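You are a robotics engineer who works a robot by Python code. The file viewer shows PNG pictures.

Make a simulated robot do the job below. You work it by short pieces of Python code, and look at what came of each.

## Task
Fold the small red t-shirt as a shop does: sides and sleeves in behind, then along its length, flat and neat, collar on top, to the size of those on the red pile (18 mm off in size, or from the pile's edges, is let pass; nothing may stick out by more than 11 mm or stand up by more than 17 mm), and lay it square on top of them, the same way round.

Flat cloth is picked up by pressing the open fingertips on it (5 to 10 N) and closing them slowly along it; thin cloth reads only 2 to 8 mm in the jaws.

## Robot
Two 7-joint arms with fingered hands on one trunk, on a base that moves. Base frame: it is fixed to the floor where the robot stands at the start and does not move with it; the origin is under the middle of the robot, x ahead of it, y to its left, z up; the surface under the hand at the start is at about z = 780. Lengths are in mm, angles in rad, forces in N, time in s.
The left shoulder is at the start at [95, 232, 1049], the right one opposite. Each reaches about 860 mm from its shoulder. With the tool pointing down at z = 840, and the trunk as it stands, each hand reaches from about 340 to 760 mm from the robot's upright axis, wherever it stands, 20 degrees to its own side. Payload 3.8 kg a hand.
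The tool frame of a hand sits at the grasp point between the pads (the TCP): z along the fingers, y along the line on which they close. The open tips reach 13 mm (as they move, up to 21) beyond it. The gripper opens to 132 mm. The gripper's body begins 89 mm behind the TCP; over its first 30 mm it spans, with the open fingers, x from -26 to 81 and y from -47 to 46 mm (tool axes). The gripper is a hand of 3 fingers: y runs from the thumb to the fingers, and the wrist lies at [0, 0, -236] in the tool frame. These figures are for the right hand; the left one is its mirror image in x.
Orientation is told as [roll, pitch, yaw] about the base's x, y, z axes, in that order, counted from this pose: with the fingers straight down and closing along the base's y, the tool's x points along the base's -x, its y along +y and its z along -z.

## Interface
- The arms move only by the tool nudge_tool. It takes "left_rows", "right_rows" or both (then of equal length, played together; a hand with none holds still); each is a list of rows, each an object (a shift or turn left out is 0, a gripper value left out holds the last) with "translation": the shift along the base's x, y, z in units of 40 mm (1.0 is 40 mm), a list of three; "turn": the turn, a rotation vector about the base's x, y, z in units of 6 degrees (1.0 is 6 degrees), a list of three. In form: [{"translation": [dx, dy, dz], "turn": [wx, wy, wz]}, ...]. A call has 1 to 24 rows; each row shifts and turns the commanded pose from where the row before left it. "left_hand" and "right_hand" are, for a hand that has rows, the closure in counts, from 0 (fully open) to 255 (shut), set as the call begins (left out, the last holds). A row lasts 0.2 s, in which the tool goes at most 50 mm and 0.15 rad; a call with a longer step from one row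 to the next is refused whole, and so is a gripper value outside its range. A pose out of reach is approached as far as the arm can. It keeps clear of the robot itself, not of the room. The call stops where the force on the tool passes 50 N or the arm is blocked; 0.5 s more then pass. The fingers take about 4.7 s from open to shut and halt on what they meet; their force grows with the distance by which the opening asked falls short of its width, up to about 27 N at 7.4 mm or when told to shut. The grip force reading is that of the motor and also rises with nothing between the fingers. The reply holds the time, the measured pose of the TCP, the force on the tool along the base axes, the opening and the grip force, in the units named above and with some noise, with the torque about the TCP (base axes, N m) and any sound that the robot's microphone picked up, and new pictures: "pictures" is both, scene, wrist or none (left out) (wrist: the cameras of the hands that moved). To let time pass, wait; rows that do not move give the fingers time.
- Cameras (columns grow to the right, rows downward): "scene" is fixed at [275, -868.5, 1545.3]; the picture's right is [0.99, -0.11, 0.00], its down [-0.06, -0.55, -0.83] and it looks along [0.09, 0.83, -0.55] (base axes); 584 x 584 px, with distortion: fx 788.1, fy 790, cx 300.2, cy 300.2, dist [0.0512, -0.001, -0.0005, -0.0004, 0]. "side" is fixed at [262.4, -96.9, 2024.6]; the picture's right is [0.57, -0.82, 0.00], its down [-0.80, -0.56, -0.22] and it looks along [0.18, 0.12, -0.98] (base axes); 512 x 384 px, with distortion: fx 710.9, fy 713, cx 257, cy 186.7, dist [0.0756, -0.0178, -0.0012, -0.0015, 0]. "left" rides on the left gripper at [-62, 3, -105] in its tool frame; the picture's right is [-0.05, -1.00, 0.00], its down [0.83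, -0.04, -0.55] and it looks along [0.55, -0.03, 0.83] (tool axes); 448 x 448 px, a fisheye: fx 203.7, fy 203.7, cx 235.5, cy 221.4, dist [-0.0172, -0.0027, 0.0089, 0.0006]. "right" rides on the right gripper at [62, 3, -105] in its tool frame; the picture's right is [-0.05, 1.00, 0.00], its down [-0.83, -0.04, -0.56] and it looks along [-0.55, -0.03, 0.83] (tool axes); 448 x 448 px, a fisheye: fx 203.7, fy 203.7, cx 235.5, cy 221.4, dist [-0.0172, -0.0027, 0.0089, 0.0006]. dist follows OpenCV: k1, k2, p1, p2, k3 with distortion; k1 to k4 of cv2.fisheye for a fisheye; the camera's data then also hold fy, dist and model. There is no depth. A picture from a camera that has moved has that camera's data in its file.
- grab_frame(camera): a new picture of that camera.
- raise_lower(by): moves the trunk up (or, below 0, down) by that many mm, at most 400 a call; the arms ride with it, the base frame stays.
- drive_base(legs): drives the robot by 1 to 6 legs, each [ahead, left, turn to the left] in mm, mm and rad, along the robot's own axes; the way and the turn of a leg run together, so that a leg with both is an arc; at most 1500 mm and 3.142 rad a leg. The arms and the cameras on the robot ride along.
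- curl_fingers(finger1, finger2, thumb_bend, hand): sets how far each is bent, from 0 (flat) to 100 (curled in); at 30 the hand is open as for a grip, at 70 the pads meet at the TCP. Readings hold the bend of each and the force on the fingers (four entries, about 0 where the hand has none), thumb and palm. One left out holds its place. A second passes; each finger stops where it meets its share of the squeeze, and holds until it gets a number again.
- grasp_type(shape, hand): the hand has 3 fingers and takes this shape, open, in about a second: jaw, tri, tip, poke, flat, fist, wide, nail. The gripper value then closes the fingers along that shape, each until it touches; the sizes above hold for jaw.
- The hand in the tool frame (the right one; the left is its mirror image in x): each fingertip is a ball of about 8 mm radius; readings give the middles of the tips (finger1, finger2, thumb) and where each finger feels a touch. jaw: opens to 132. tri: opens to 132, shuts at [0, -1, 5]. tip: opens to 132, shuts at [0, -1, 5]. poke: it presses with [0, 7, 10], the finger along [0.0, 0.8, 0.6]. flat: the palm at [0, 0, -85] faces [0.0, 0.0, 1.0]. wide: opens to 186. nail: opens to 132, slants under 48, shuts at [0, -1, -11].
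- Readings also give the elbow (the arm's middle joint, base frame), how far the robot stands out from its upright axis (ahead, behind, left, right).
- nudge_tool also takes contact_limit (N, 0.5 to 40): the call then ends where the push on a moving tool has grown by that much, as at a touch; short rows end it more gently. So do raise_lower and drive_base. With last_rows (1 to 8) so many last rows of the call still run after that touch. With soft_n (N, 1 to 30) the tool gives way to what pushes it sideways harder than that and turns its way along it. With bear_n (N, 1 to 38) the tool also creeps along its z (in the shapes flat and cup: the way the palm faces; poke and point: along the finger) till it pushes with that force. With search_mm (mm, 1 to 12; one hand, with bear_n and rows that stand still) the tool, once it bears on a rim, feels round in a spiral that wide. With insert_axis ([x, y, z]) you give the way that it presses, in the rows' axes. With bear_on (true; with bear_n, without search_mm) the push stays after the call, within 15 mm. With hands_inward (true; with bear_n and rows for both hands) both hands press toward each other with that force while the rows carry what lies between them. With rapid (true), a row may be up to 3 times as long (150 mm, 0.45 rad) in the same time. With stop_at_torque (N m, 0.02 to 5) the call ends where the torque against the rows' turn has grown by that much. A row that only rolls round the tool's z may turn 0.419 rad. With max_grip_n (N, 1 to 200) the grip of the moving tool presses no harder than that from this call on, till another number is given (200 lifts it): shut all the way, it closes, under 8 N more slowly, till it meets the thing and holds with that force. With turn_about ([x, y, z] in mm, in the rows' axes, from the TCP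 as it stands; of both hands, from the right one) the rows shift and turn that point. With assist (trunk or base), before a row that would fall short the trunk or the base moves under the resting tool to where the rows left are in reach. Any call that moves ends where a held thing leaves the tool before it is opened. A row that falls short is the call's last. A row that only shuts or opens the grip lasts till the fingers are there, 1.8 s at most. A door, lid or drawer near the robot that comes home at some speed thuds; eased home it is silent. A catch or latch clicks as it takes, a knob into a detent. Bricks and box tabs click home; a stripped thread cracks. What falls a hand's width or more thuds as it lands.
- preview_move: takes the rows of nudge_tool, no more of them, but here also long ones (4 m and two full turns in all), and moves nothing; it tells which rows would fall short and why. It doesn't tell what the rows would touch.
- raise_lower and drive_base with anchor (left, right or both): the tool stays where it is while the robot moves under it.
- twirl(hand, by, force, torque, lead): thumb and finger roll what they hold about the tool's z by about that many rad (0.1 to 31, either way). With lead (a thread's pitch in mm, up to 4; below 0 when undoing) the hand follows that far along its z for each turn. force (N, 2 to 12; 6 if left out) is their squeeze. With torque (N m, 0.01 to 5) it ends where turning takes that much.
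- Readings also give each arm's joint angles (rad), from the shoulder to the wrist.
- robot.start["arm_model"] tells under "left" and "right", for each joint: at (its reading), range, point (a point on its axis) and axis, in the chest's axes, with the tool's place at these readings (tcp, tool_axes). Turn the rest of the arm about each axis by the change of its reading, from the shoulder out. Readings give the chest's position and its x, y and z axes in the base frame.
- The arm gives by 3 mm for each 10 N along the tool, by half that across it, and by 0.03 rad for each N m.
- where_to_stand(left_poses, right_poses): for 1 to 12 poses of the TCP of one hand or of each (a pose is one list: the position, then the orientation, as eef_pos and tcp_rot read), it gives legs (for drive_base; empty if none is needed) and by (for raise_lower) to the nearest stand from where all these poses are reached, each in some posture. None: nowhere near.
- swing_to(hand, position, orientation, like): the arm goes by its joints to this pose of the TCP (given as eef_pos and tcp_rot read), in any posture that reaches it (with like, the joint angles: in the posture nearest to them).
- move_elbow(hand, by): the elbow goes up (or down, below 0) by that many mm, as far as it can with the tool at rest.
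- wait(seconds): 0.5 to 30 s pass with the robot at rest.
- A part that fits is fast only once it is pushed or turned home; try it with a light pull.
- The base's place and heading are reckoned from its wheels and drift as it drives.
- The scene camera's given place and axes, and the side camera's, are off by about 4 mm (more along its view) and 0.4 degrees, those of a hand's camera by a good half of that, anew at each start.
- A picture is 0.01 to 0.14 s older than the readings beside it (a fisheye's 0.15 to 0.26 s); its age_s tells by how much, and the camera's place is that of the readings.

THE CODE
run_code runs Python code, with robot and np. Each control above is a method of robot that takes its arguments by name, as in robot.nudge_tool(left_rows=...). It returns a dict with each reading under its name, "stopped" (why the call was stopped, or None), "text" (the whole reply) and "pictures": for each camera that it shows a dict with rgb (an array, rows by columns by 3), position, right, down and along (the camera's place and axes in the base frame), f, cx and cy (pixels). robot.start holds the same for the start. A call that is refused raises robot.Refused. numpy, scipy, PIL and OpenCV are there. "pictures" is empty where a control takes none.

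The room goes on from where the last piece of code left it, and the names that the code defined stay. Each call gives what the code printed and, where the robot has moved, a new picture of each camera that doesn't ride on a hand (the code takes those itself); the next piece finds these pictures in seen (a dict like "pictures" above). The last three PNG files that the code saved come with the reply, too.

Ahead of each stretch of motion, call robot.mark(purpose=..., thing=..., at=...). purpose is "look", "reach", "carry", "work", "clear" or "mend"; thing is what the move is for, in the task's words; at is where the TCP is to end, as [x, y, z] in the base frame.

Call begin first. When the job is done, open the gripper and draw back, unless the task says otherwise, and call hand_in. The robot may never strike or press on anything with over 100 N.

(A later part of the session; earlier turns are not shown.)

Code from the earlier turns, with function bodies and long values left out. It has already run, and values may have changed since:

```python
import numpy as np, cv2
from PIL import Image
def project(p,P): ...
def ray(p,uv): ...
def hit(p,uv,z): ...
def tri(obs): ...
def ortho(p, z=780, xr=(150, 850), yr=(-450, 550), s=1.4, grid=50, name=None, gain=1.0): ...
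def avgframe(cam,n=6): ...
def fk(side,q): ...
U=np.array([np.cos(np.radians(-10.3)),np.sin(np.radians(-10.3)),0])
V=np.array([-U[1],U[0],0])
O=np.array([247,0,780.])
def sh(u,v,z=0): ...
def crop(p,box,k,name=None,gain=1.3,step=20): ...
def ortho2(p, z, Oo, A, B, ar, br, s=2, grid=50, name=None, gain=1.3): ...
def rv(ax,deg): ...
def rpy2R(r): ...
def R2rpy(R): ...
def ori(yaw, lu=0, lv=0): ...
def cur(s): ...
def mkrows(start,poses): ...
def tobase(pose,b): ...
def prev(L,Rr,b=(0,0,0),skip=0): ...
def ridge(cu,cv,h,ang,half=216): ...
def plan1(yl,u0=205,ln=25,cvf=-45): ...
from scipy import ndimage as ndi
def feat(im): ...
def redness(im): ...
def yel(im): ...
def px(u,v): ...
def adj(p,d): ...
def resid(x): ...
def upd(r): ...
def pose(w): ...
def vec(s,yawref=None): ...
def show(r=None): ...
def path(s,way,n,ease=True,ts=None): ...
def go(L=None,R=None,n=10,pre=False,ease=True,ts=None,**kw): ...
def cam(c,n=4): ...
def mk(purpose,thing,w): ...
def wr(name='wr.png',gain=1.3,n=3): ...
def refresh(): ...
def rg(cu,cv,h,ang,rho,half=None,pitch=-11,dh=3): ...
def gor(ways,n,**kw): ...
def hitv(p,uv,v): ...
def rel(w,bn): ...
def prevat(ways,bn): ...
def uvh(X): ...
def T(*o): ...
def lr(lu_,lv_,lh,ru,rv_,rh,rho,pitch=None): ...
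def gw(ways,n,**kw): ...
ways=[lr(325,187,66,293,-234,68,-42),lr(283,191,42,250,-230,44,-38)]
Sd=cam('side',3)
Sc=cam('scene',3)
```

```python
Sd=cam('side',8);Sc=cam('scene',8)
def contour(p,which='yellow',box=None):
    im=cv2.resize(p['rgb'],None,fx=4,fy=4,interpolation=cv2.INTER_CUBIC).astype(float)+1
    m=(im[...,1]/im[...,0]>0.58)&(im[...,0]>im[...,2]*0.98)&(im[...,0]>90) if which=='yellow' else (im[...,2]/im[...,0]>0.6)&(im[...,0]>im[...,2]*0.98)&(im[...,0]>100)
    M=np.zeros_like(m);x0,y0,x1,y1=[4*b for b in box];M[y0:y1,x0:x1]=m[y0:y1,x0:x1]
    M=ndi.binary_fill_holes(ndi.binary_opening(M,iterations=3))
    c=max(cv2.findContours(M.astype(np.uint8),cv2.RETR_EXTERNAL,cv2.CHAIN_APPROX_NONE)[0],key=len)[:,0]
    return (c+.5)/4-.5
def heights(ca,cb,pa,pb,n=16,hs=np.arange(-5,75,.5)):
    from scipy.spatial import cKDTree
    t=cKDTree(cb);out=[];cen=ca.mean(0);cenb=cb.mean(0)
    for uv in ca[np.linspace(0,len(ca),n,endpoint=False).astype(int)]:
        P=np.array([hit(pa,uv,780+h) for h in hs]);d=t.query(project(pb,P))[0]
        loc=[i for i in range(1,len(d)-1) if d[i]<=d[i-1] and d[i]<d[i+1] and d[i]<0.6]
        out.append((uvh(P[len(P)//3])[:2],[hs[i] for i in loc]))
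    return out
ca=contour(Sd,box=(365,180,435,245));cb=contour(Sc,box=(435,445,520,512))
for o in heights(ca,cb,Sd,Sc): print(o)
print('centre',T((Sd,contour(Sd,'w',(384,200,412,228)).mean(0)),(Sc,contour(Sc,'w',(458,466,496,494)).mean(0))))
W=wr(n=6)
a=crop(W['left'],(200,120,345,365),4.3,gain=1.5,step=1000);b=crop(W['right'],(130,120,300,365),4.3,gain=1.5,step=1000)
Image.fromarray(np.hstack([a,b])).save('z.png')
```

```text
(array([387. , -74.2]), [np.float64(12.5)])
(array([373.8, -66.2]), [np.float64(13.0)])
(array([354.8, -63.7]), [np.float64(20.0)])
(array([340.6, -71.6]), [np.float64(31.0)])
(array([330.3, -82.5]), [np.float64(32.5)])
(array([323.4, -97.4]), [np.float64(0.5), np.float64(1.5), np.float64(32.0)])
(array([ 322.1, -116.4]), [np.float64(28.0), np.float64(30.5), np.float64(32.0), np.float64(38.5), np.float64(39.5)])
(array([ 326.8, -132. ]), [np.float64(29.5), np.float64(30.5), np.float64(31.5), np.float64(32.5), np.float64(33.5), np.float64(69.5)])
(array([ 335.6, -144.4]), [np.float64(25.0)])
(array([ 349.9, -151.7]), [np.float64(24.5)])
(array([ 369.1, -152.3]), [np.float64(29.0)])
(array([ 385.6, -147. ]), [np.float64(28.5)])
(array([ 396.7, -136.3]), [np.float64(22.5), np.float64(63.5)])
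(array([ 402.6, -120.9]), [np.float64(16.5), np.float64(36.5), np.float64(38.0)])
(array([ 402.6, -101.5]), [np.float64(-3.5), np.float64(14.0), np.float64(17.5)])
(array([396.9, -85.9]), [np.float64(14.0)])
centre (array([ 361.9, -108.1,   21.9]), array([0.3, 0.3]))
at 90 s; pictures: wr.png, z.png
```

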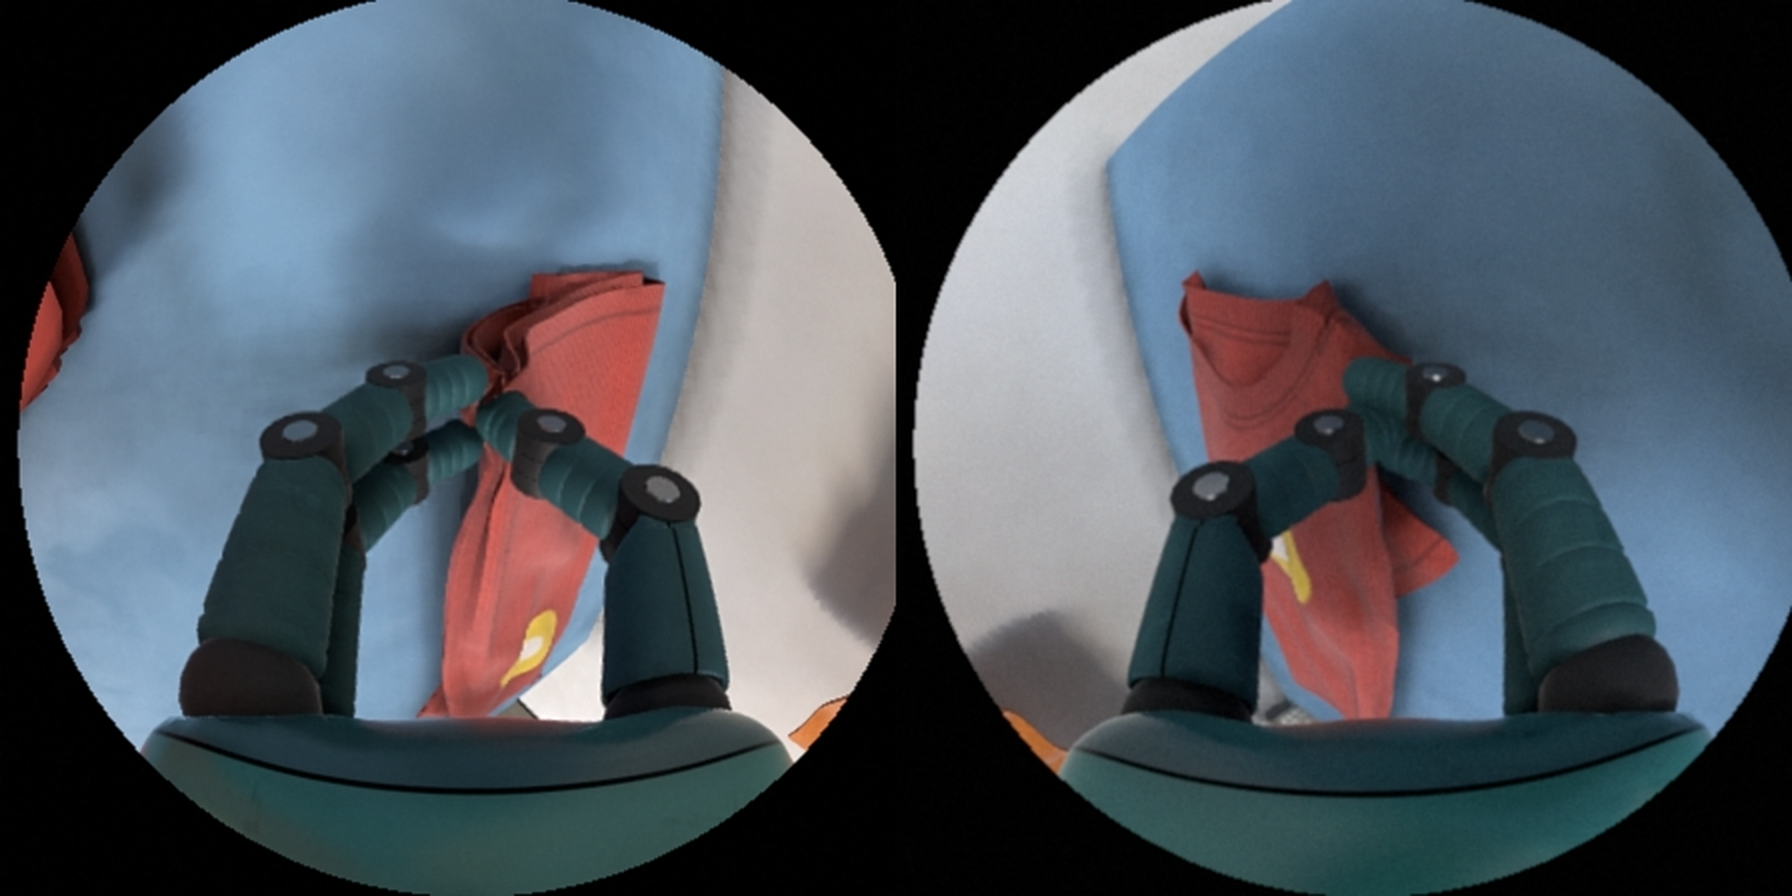

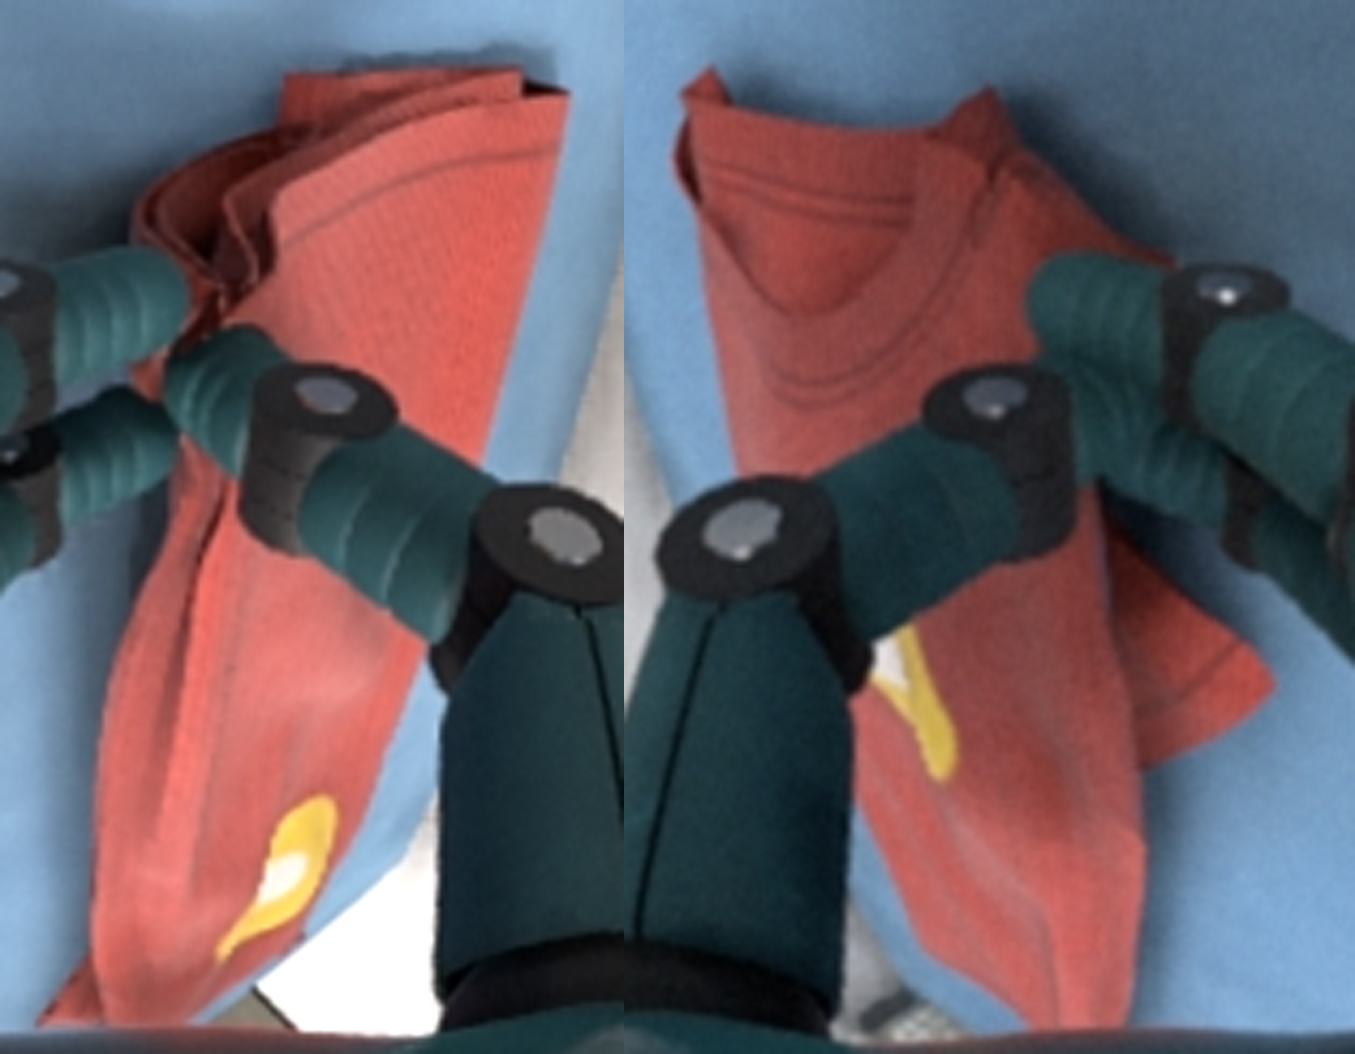

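```python
ways=[lr(238,194,36,190,-226,37,-30)]
r=gw(ways,7)
def look(z=790,ar=(100,520),br=(-380,320),s=2.3,sc=(290,300,584,584),n=2):
    global Sd,Sc
    Sd=cam('side',n);ortho2(Sd,z,O,U,V,ar,br,s=s,name='a.png',gain=1.45)
    Sc=cam('scene',n)
    if sc: crop(Sc,sc,3.6,'s.png',gain=1.7,step=1000)
look()
W=wr(n=1)
```

```text
t 91.6 stopped None []
left [238.6 193.6  36.3  82.1 -29.6   3.5] F(u,v,z) [ 0.  -0.1  0.4] w 0.0 g 14.1 ff [0.0, 0.0, 0.1, 0.0, 0.0, 0.0] tips [[-12.1, 4.7, 4.9], [12.1, 3.5, 6.1], [0.3, -9.7, 4.9]]
right [ 190.4 -225.9   37.7   83.3  -29.4    5.6] F(u,v,z) [0.8 0.8 0.1] w 0.0 g 13.6 ff [0.0, 0.0, 0.0, 0.0, 0.1, 0.1] tips [[10.9, -0.2, 4.3], [-12.0, 7.9, 3.1], [-0.1, 0.5, 1.5]]
at 94 s; pictures: scene, side, a.png, s.png, wr.png
```

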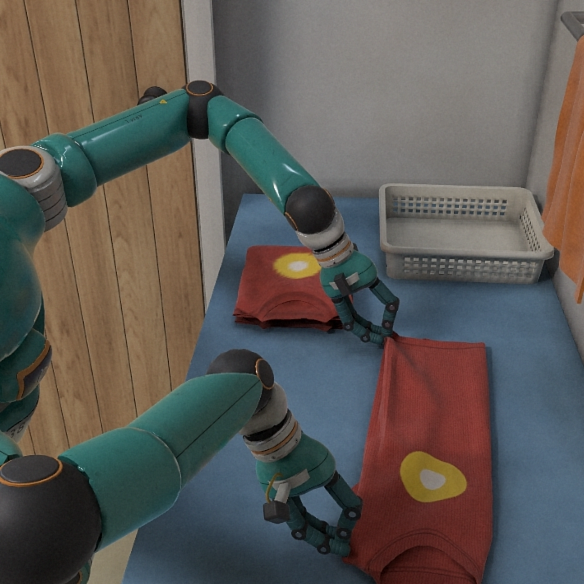

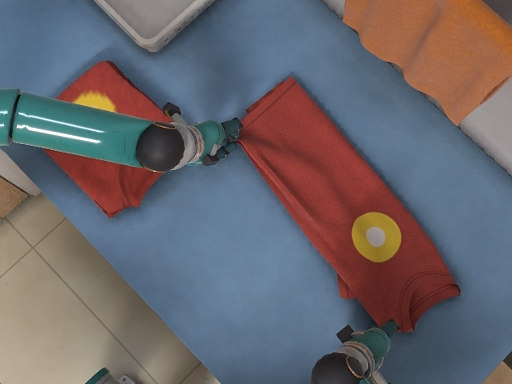

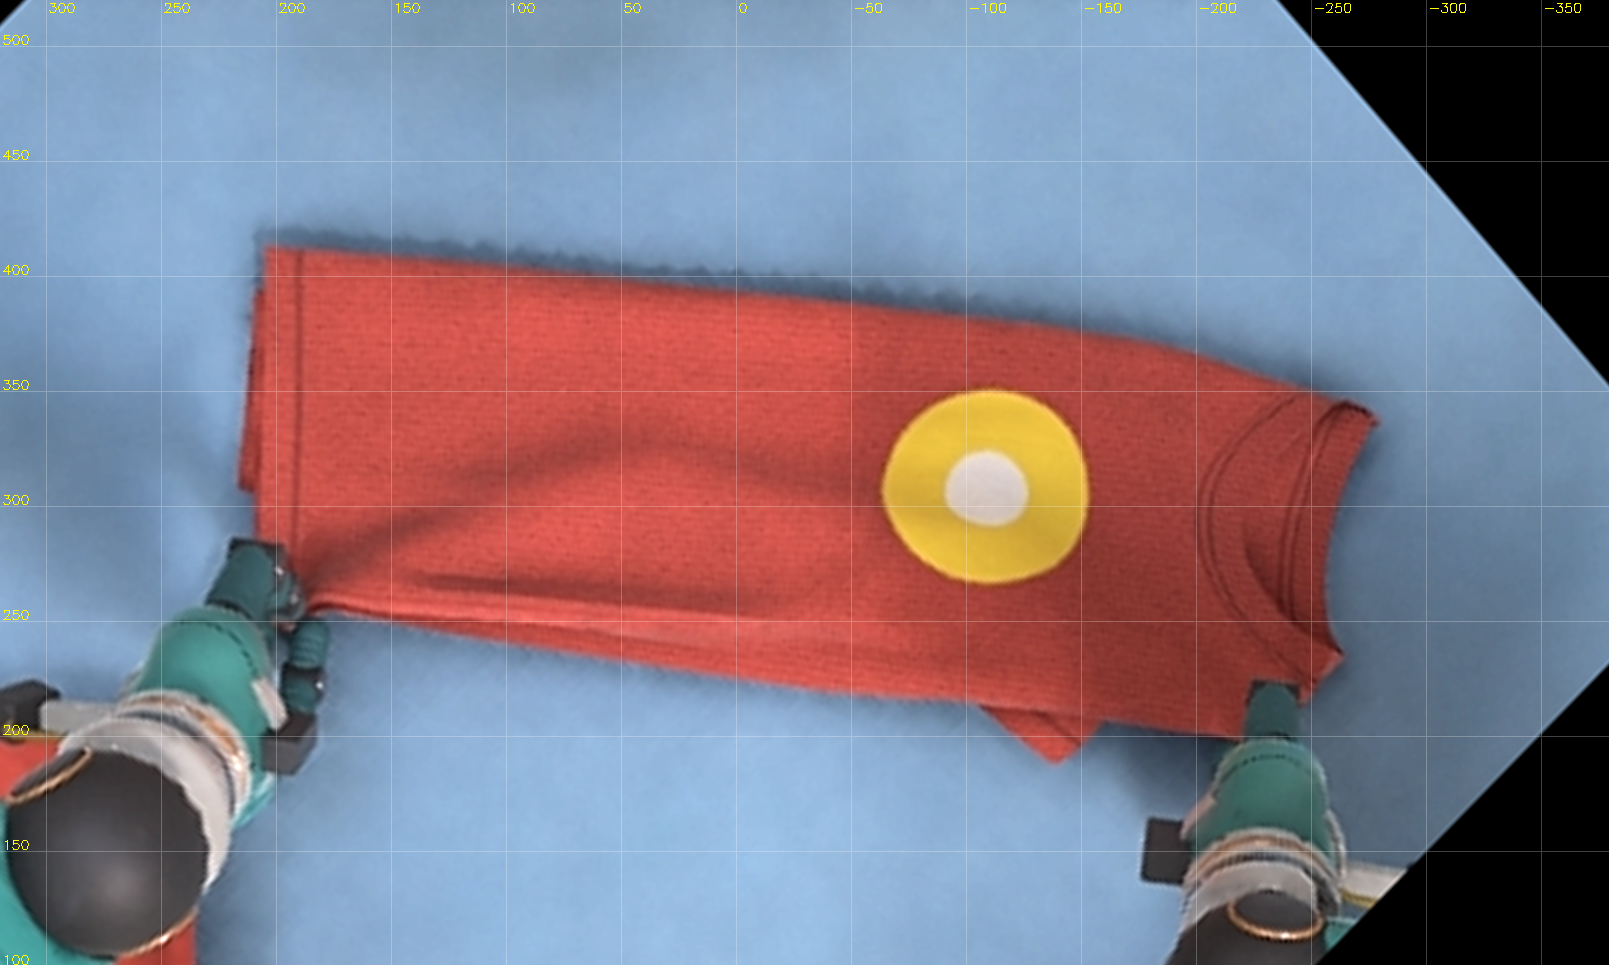

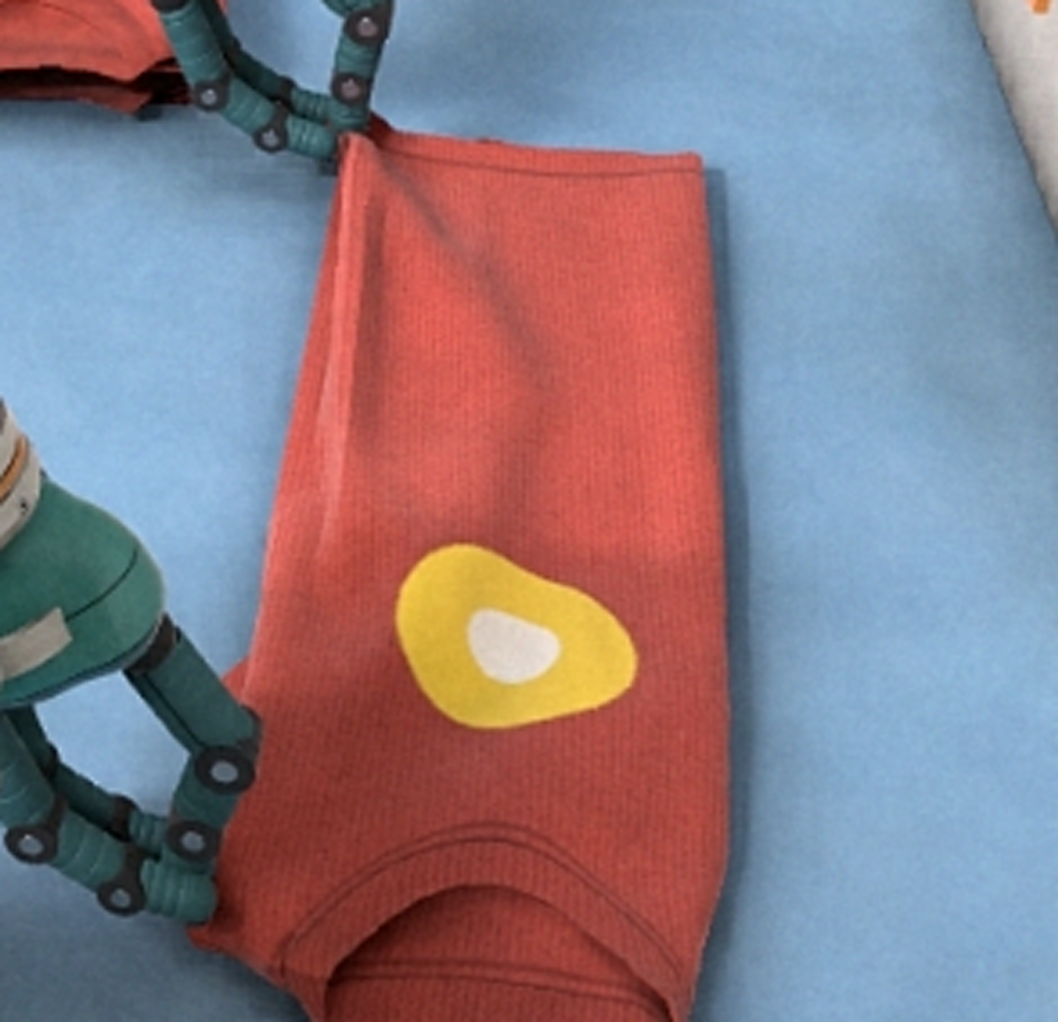

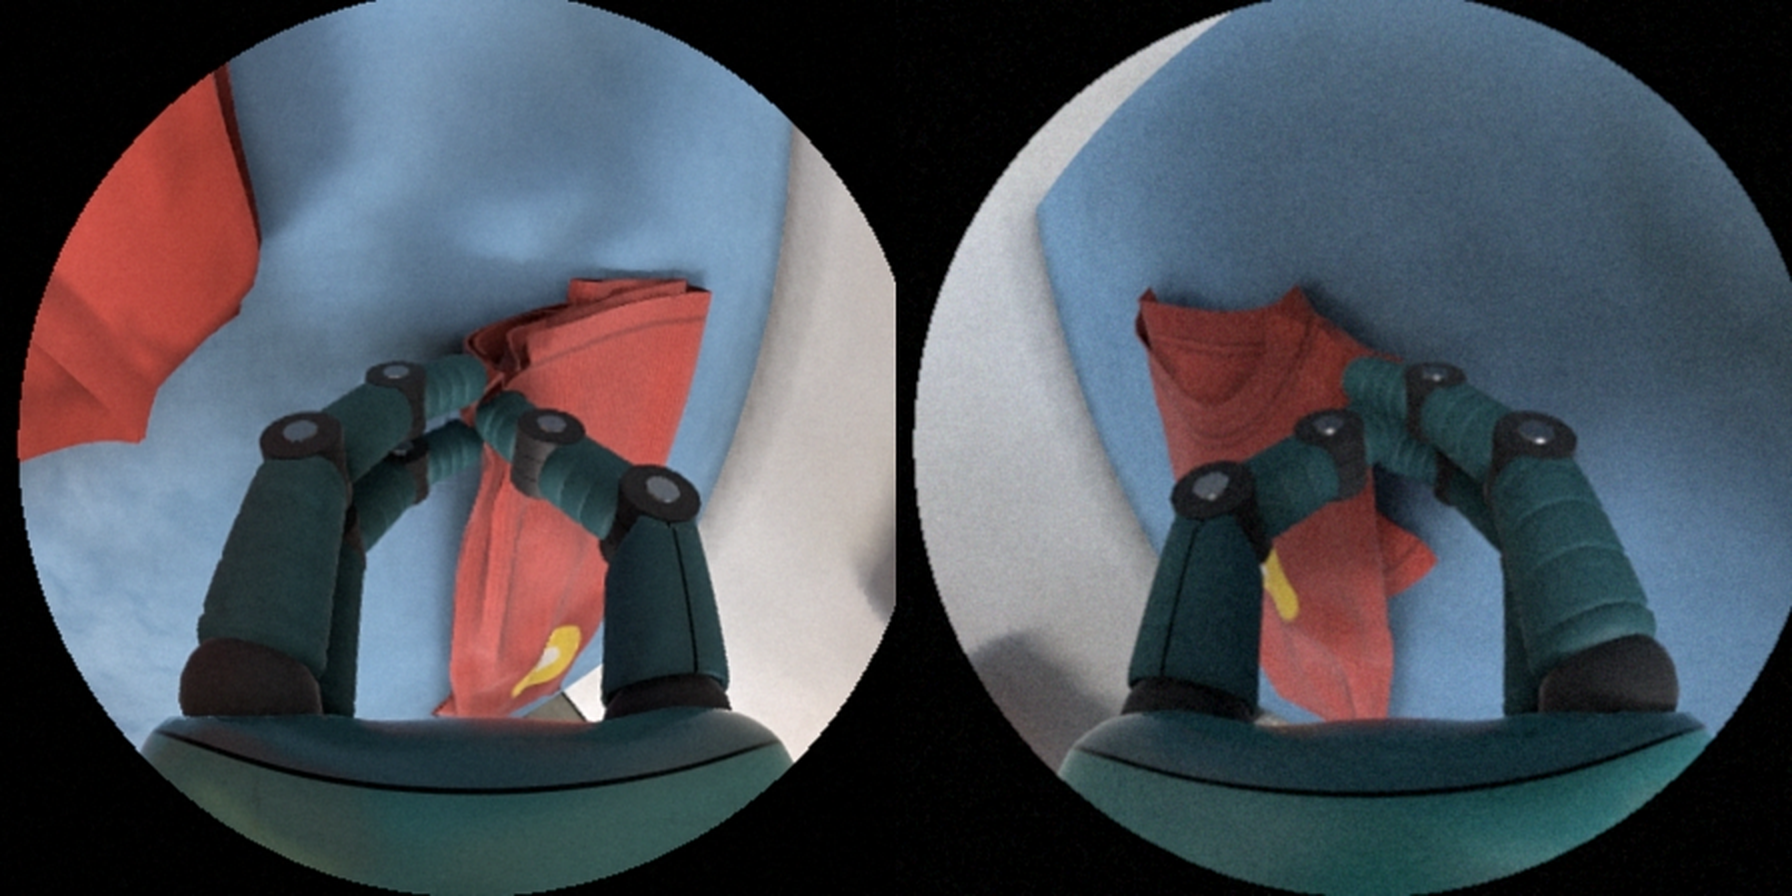

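```python
ways=[lr(305,187,108,258,-232,118,-36),lr(368,180,189,326,-238,220,-42),lr(325,183,147,268,-234,166,-44),lr(285,186,108,212,-229,112,-44)]
mk('mend','reset the far side fold of the t-shirt to the width of the pile',ways[-1][1])
ts=[0.27,0.56,0.78,1]
gw(ways,16,pre=True,ts=ts)
r=gw(ways,16,ts=ts)
look();W=wr(n=1)
```

```text
left_rows max step 31.710339539815156 1.639512455056093
right_rows max step 38.09610811136965 1.643148840292051
every row is in reach
left fingertips at the last pose, as now bent (base frame): [[565.0, 143.0, 882.0], [557.0, 121.0, 881.0], [569.0, 129.0, 891.0]]
right fingertips at the last pose, as now bent (base frame): [[413.0, -276.0, 890.0], [416.0, -252.0, 884.0], [415.0, -264.0, 890.0]]
t 97.5 stopped None []
left [284.5 185.8 107.6  79.2 -43.3   7.4] F(u,v,z) [-0.1  0.1  0.5] w 0.0 g 13.7 ff [0.1, 0.0, 0.1, 0.0, 0.1, 0.0] tips [[-12.1, 4.7, 4.9], [12.1, 3.5, 6.1], [0.3, -9.7, 4.9]]
right [ 211.4 -229.7  111.7   80.3  -42.8    9.5] F(u,v,z) [ 0.4  0.9 -0.1] w 0.0 g 13.8 ff [0.0, 0.0, 0.0, 0.1, 0.1, 0.0] tips [[10.9, -0.2, 4.3], [-12.0, 7.9, 3.1], [-0.1, 0.5, 1.5]]
at 98 s; pictures: scene, side, a.png, s.png, wr.png
```

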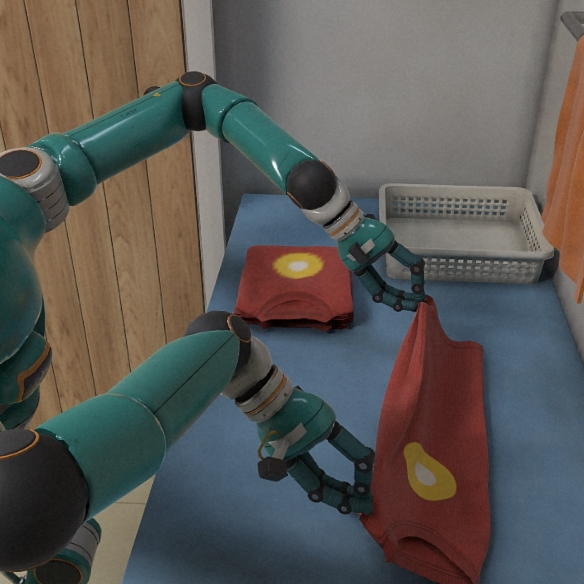

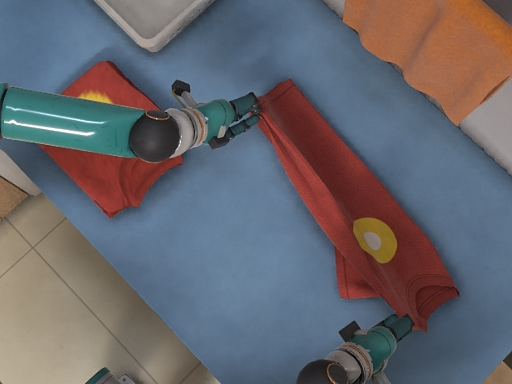

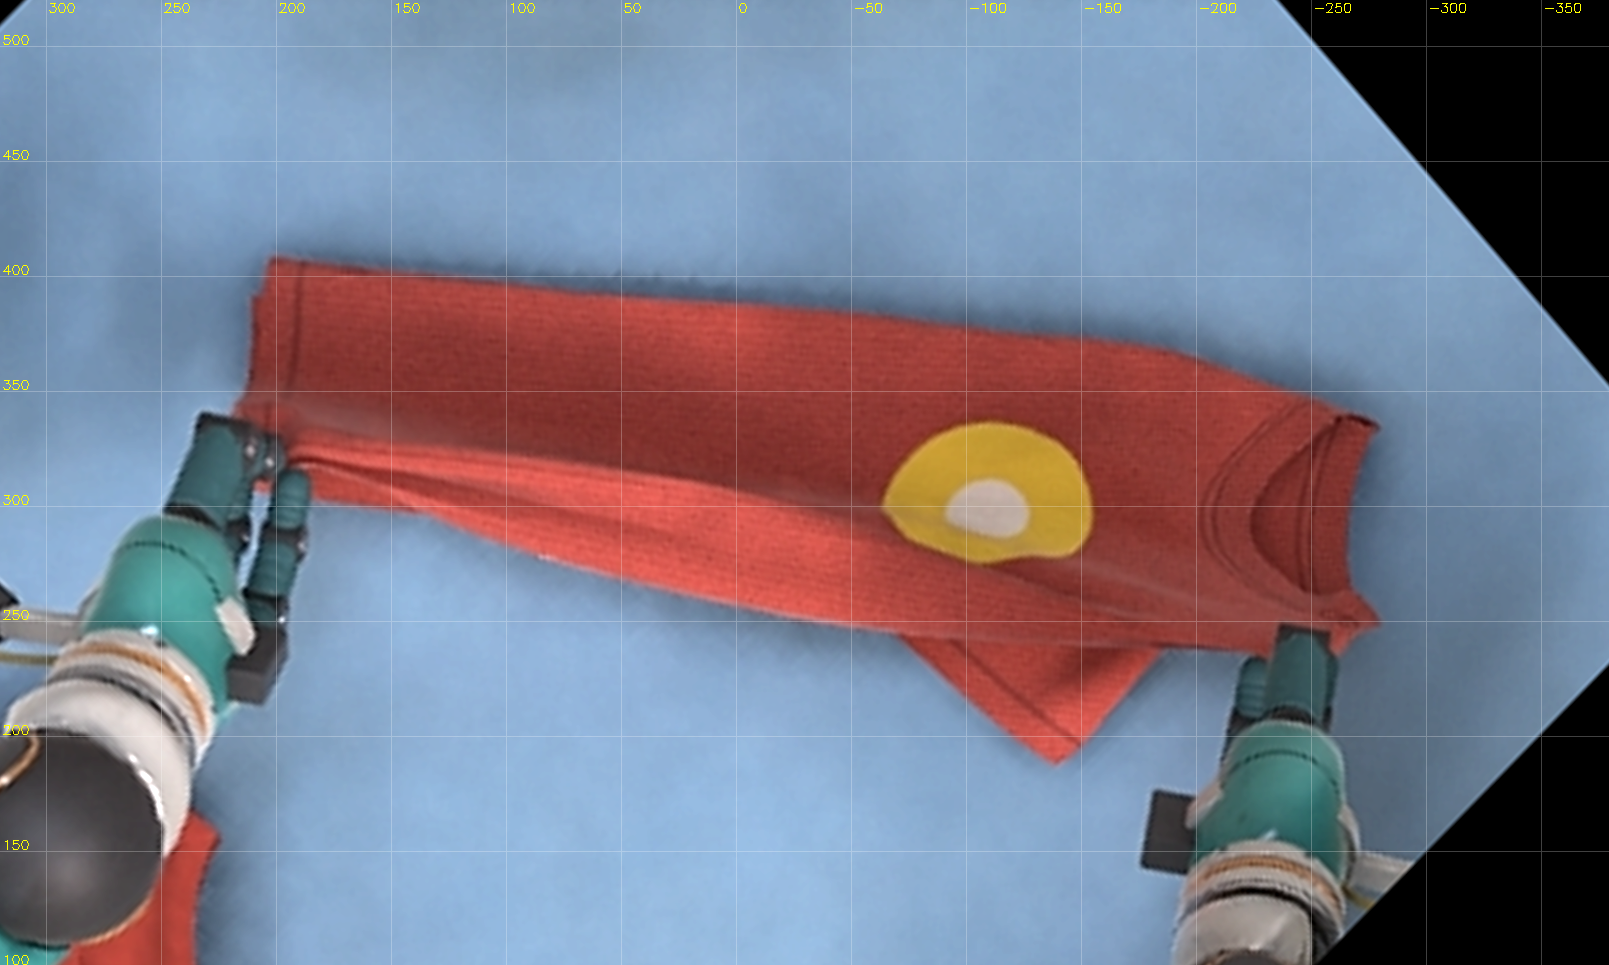

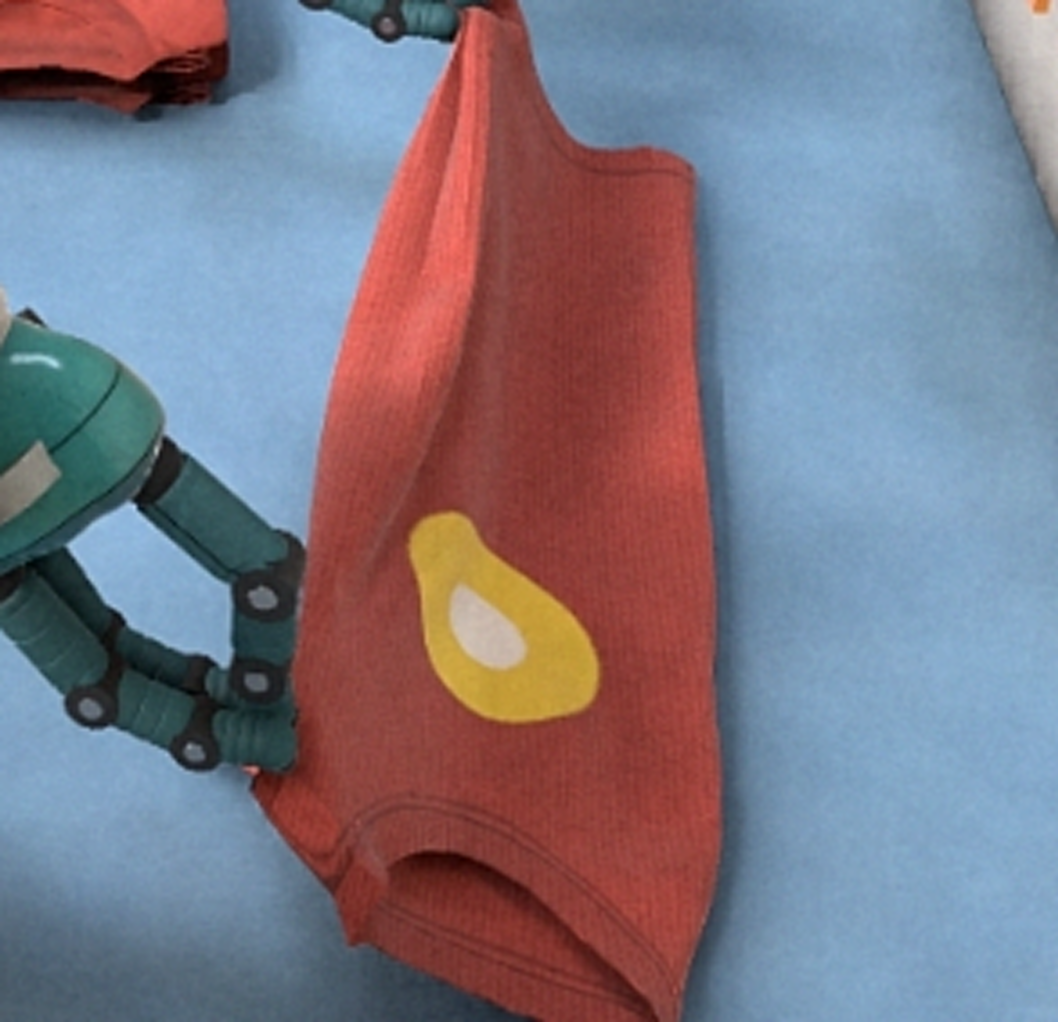

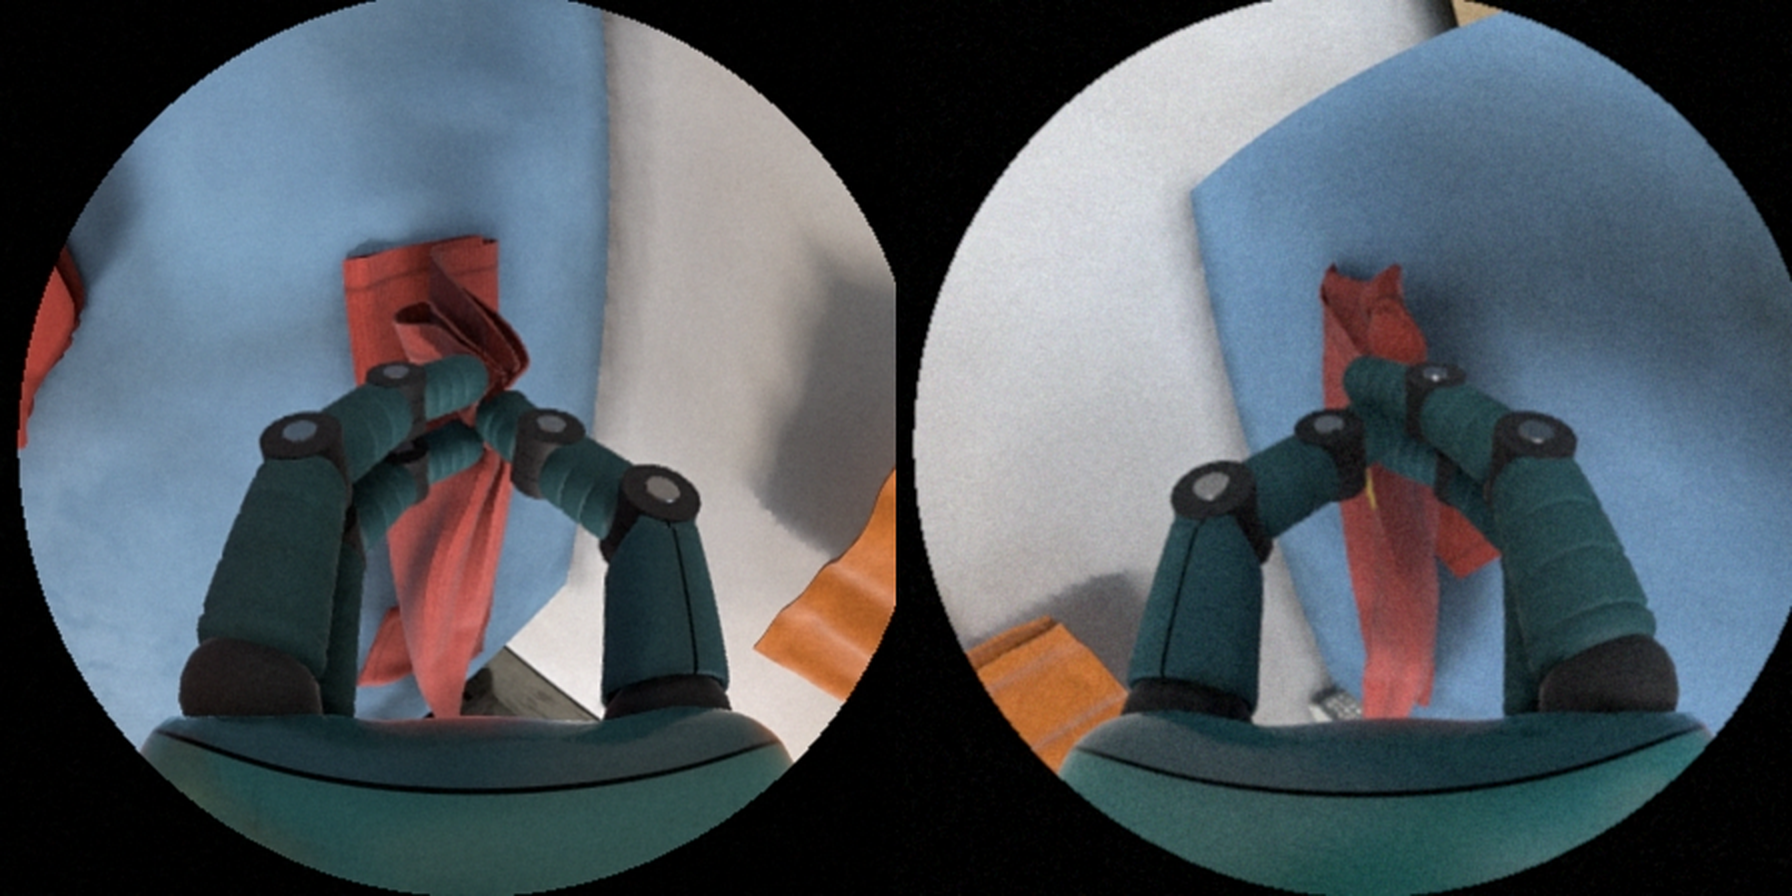

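```python
wa=[lr(215,172,48,142,-243,48,-30),lr(110,150,38,70,-270,39,-10),lr(-35,135,36,-35,-287,38,15)]
wb=[lr(40,135,120,40,-287,125,10),lr(125,135,190,120,-287,195,0),lr(215,135,105,212,-287,110,0),lr(290,135,36,290,-287,38,-3),lr(355,135,24,355,-287,26,-10),lr(395,135,26,395,-287,28,-20)]
gw(wa,12,pre=True);gw(wa+wb,24,pre=True)
```

```text
left_rows max step 42.38661482078634 7.415509666534757
right_rows max step 30.99166209837005 7.388100758765024
every row is in reach
left fingertips at the last pose, as now bent (base frame): [[234.0, 152.0, 812.0], [229.0, 129.0, 812.0], [245.0, 138.0, 810.0]]
right fingertips at the last pose, as now bent (base frame): [[159.0, -288.0, 814.0], [156.0, -263.0, 816.0], [160.0, -276.0, 816.0]]
left_rows max step 74.2001289689763 13.070571943735466
right_rows max step 56.76472560190589 13.022036653189994
every row is in reach
left fingertips at the last pose, as now bent (base frame): [[661.0, 75.0, 800.0], [656.0, 51.0, 799.0], [670.0, 60.0, 805.0]]
right fingertips at the last pose, as now bent (base frame): [[585.0, -365.0, 805.0], [582.0, -340.0, 801.0], [584.0, -353.0, 806.0]]
at 98 s; pictures: scene, side
```

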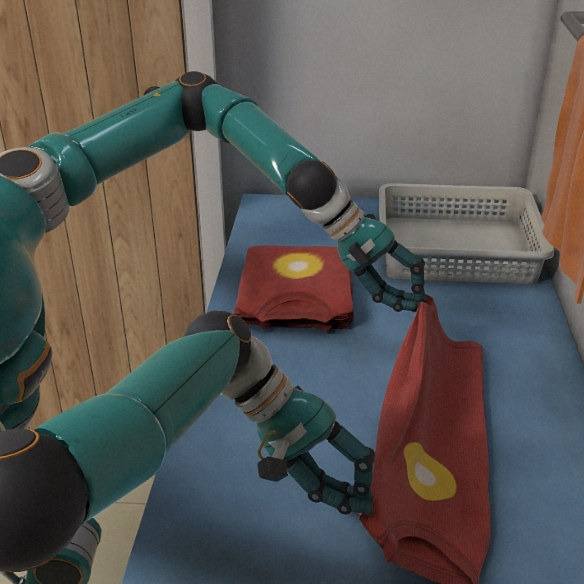

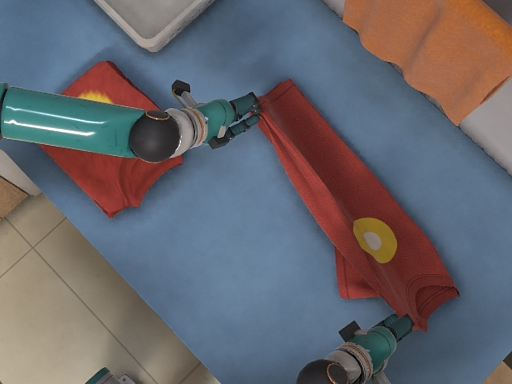

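```python
mk('mend','slide the t-shirt toward the front edge to open it out face down',wa[-1][1])
r=gw(wa,14,ts=[0.3,0.62,1])
look(ar=(-100,320),br=(-380,320),sc=(130,280,430,584));W=wr(n=1)
```

```text
t 101.5 stopped None []
left [-35.4 135.5  36.8  89.   14.9   0. ] F(u,v,z) [0.1 0.  0.2] w 0.0 g 13.9 ff [0.0, 0.0, 0.1, 0.0, 0.1, 0.0] tips [[-12.8, 5.0, 4.8], [12.1, 3.5, 6.1], [0.3, -9.7, 4.9]]
right [ -35.  -286.7   38.3   89.7   14.9    2. ] F(u,v,z) [ 0.2  0.3 -0.1] w 0.0 g 13.8 ff [0.0, 0.0, 0.1, 0.1, 0.0, 0.0] tips [[10.9, -0.2, 4.3], [-12.0, 7.9, 3.1], [-0.1, 0.5, 1.5]]
at 106 s; pictures: scene, side, a.png, s.png, wr.png
```

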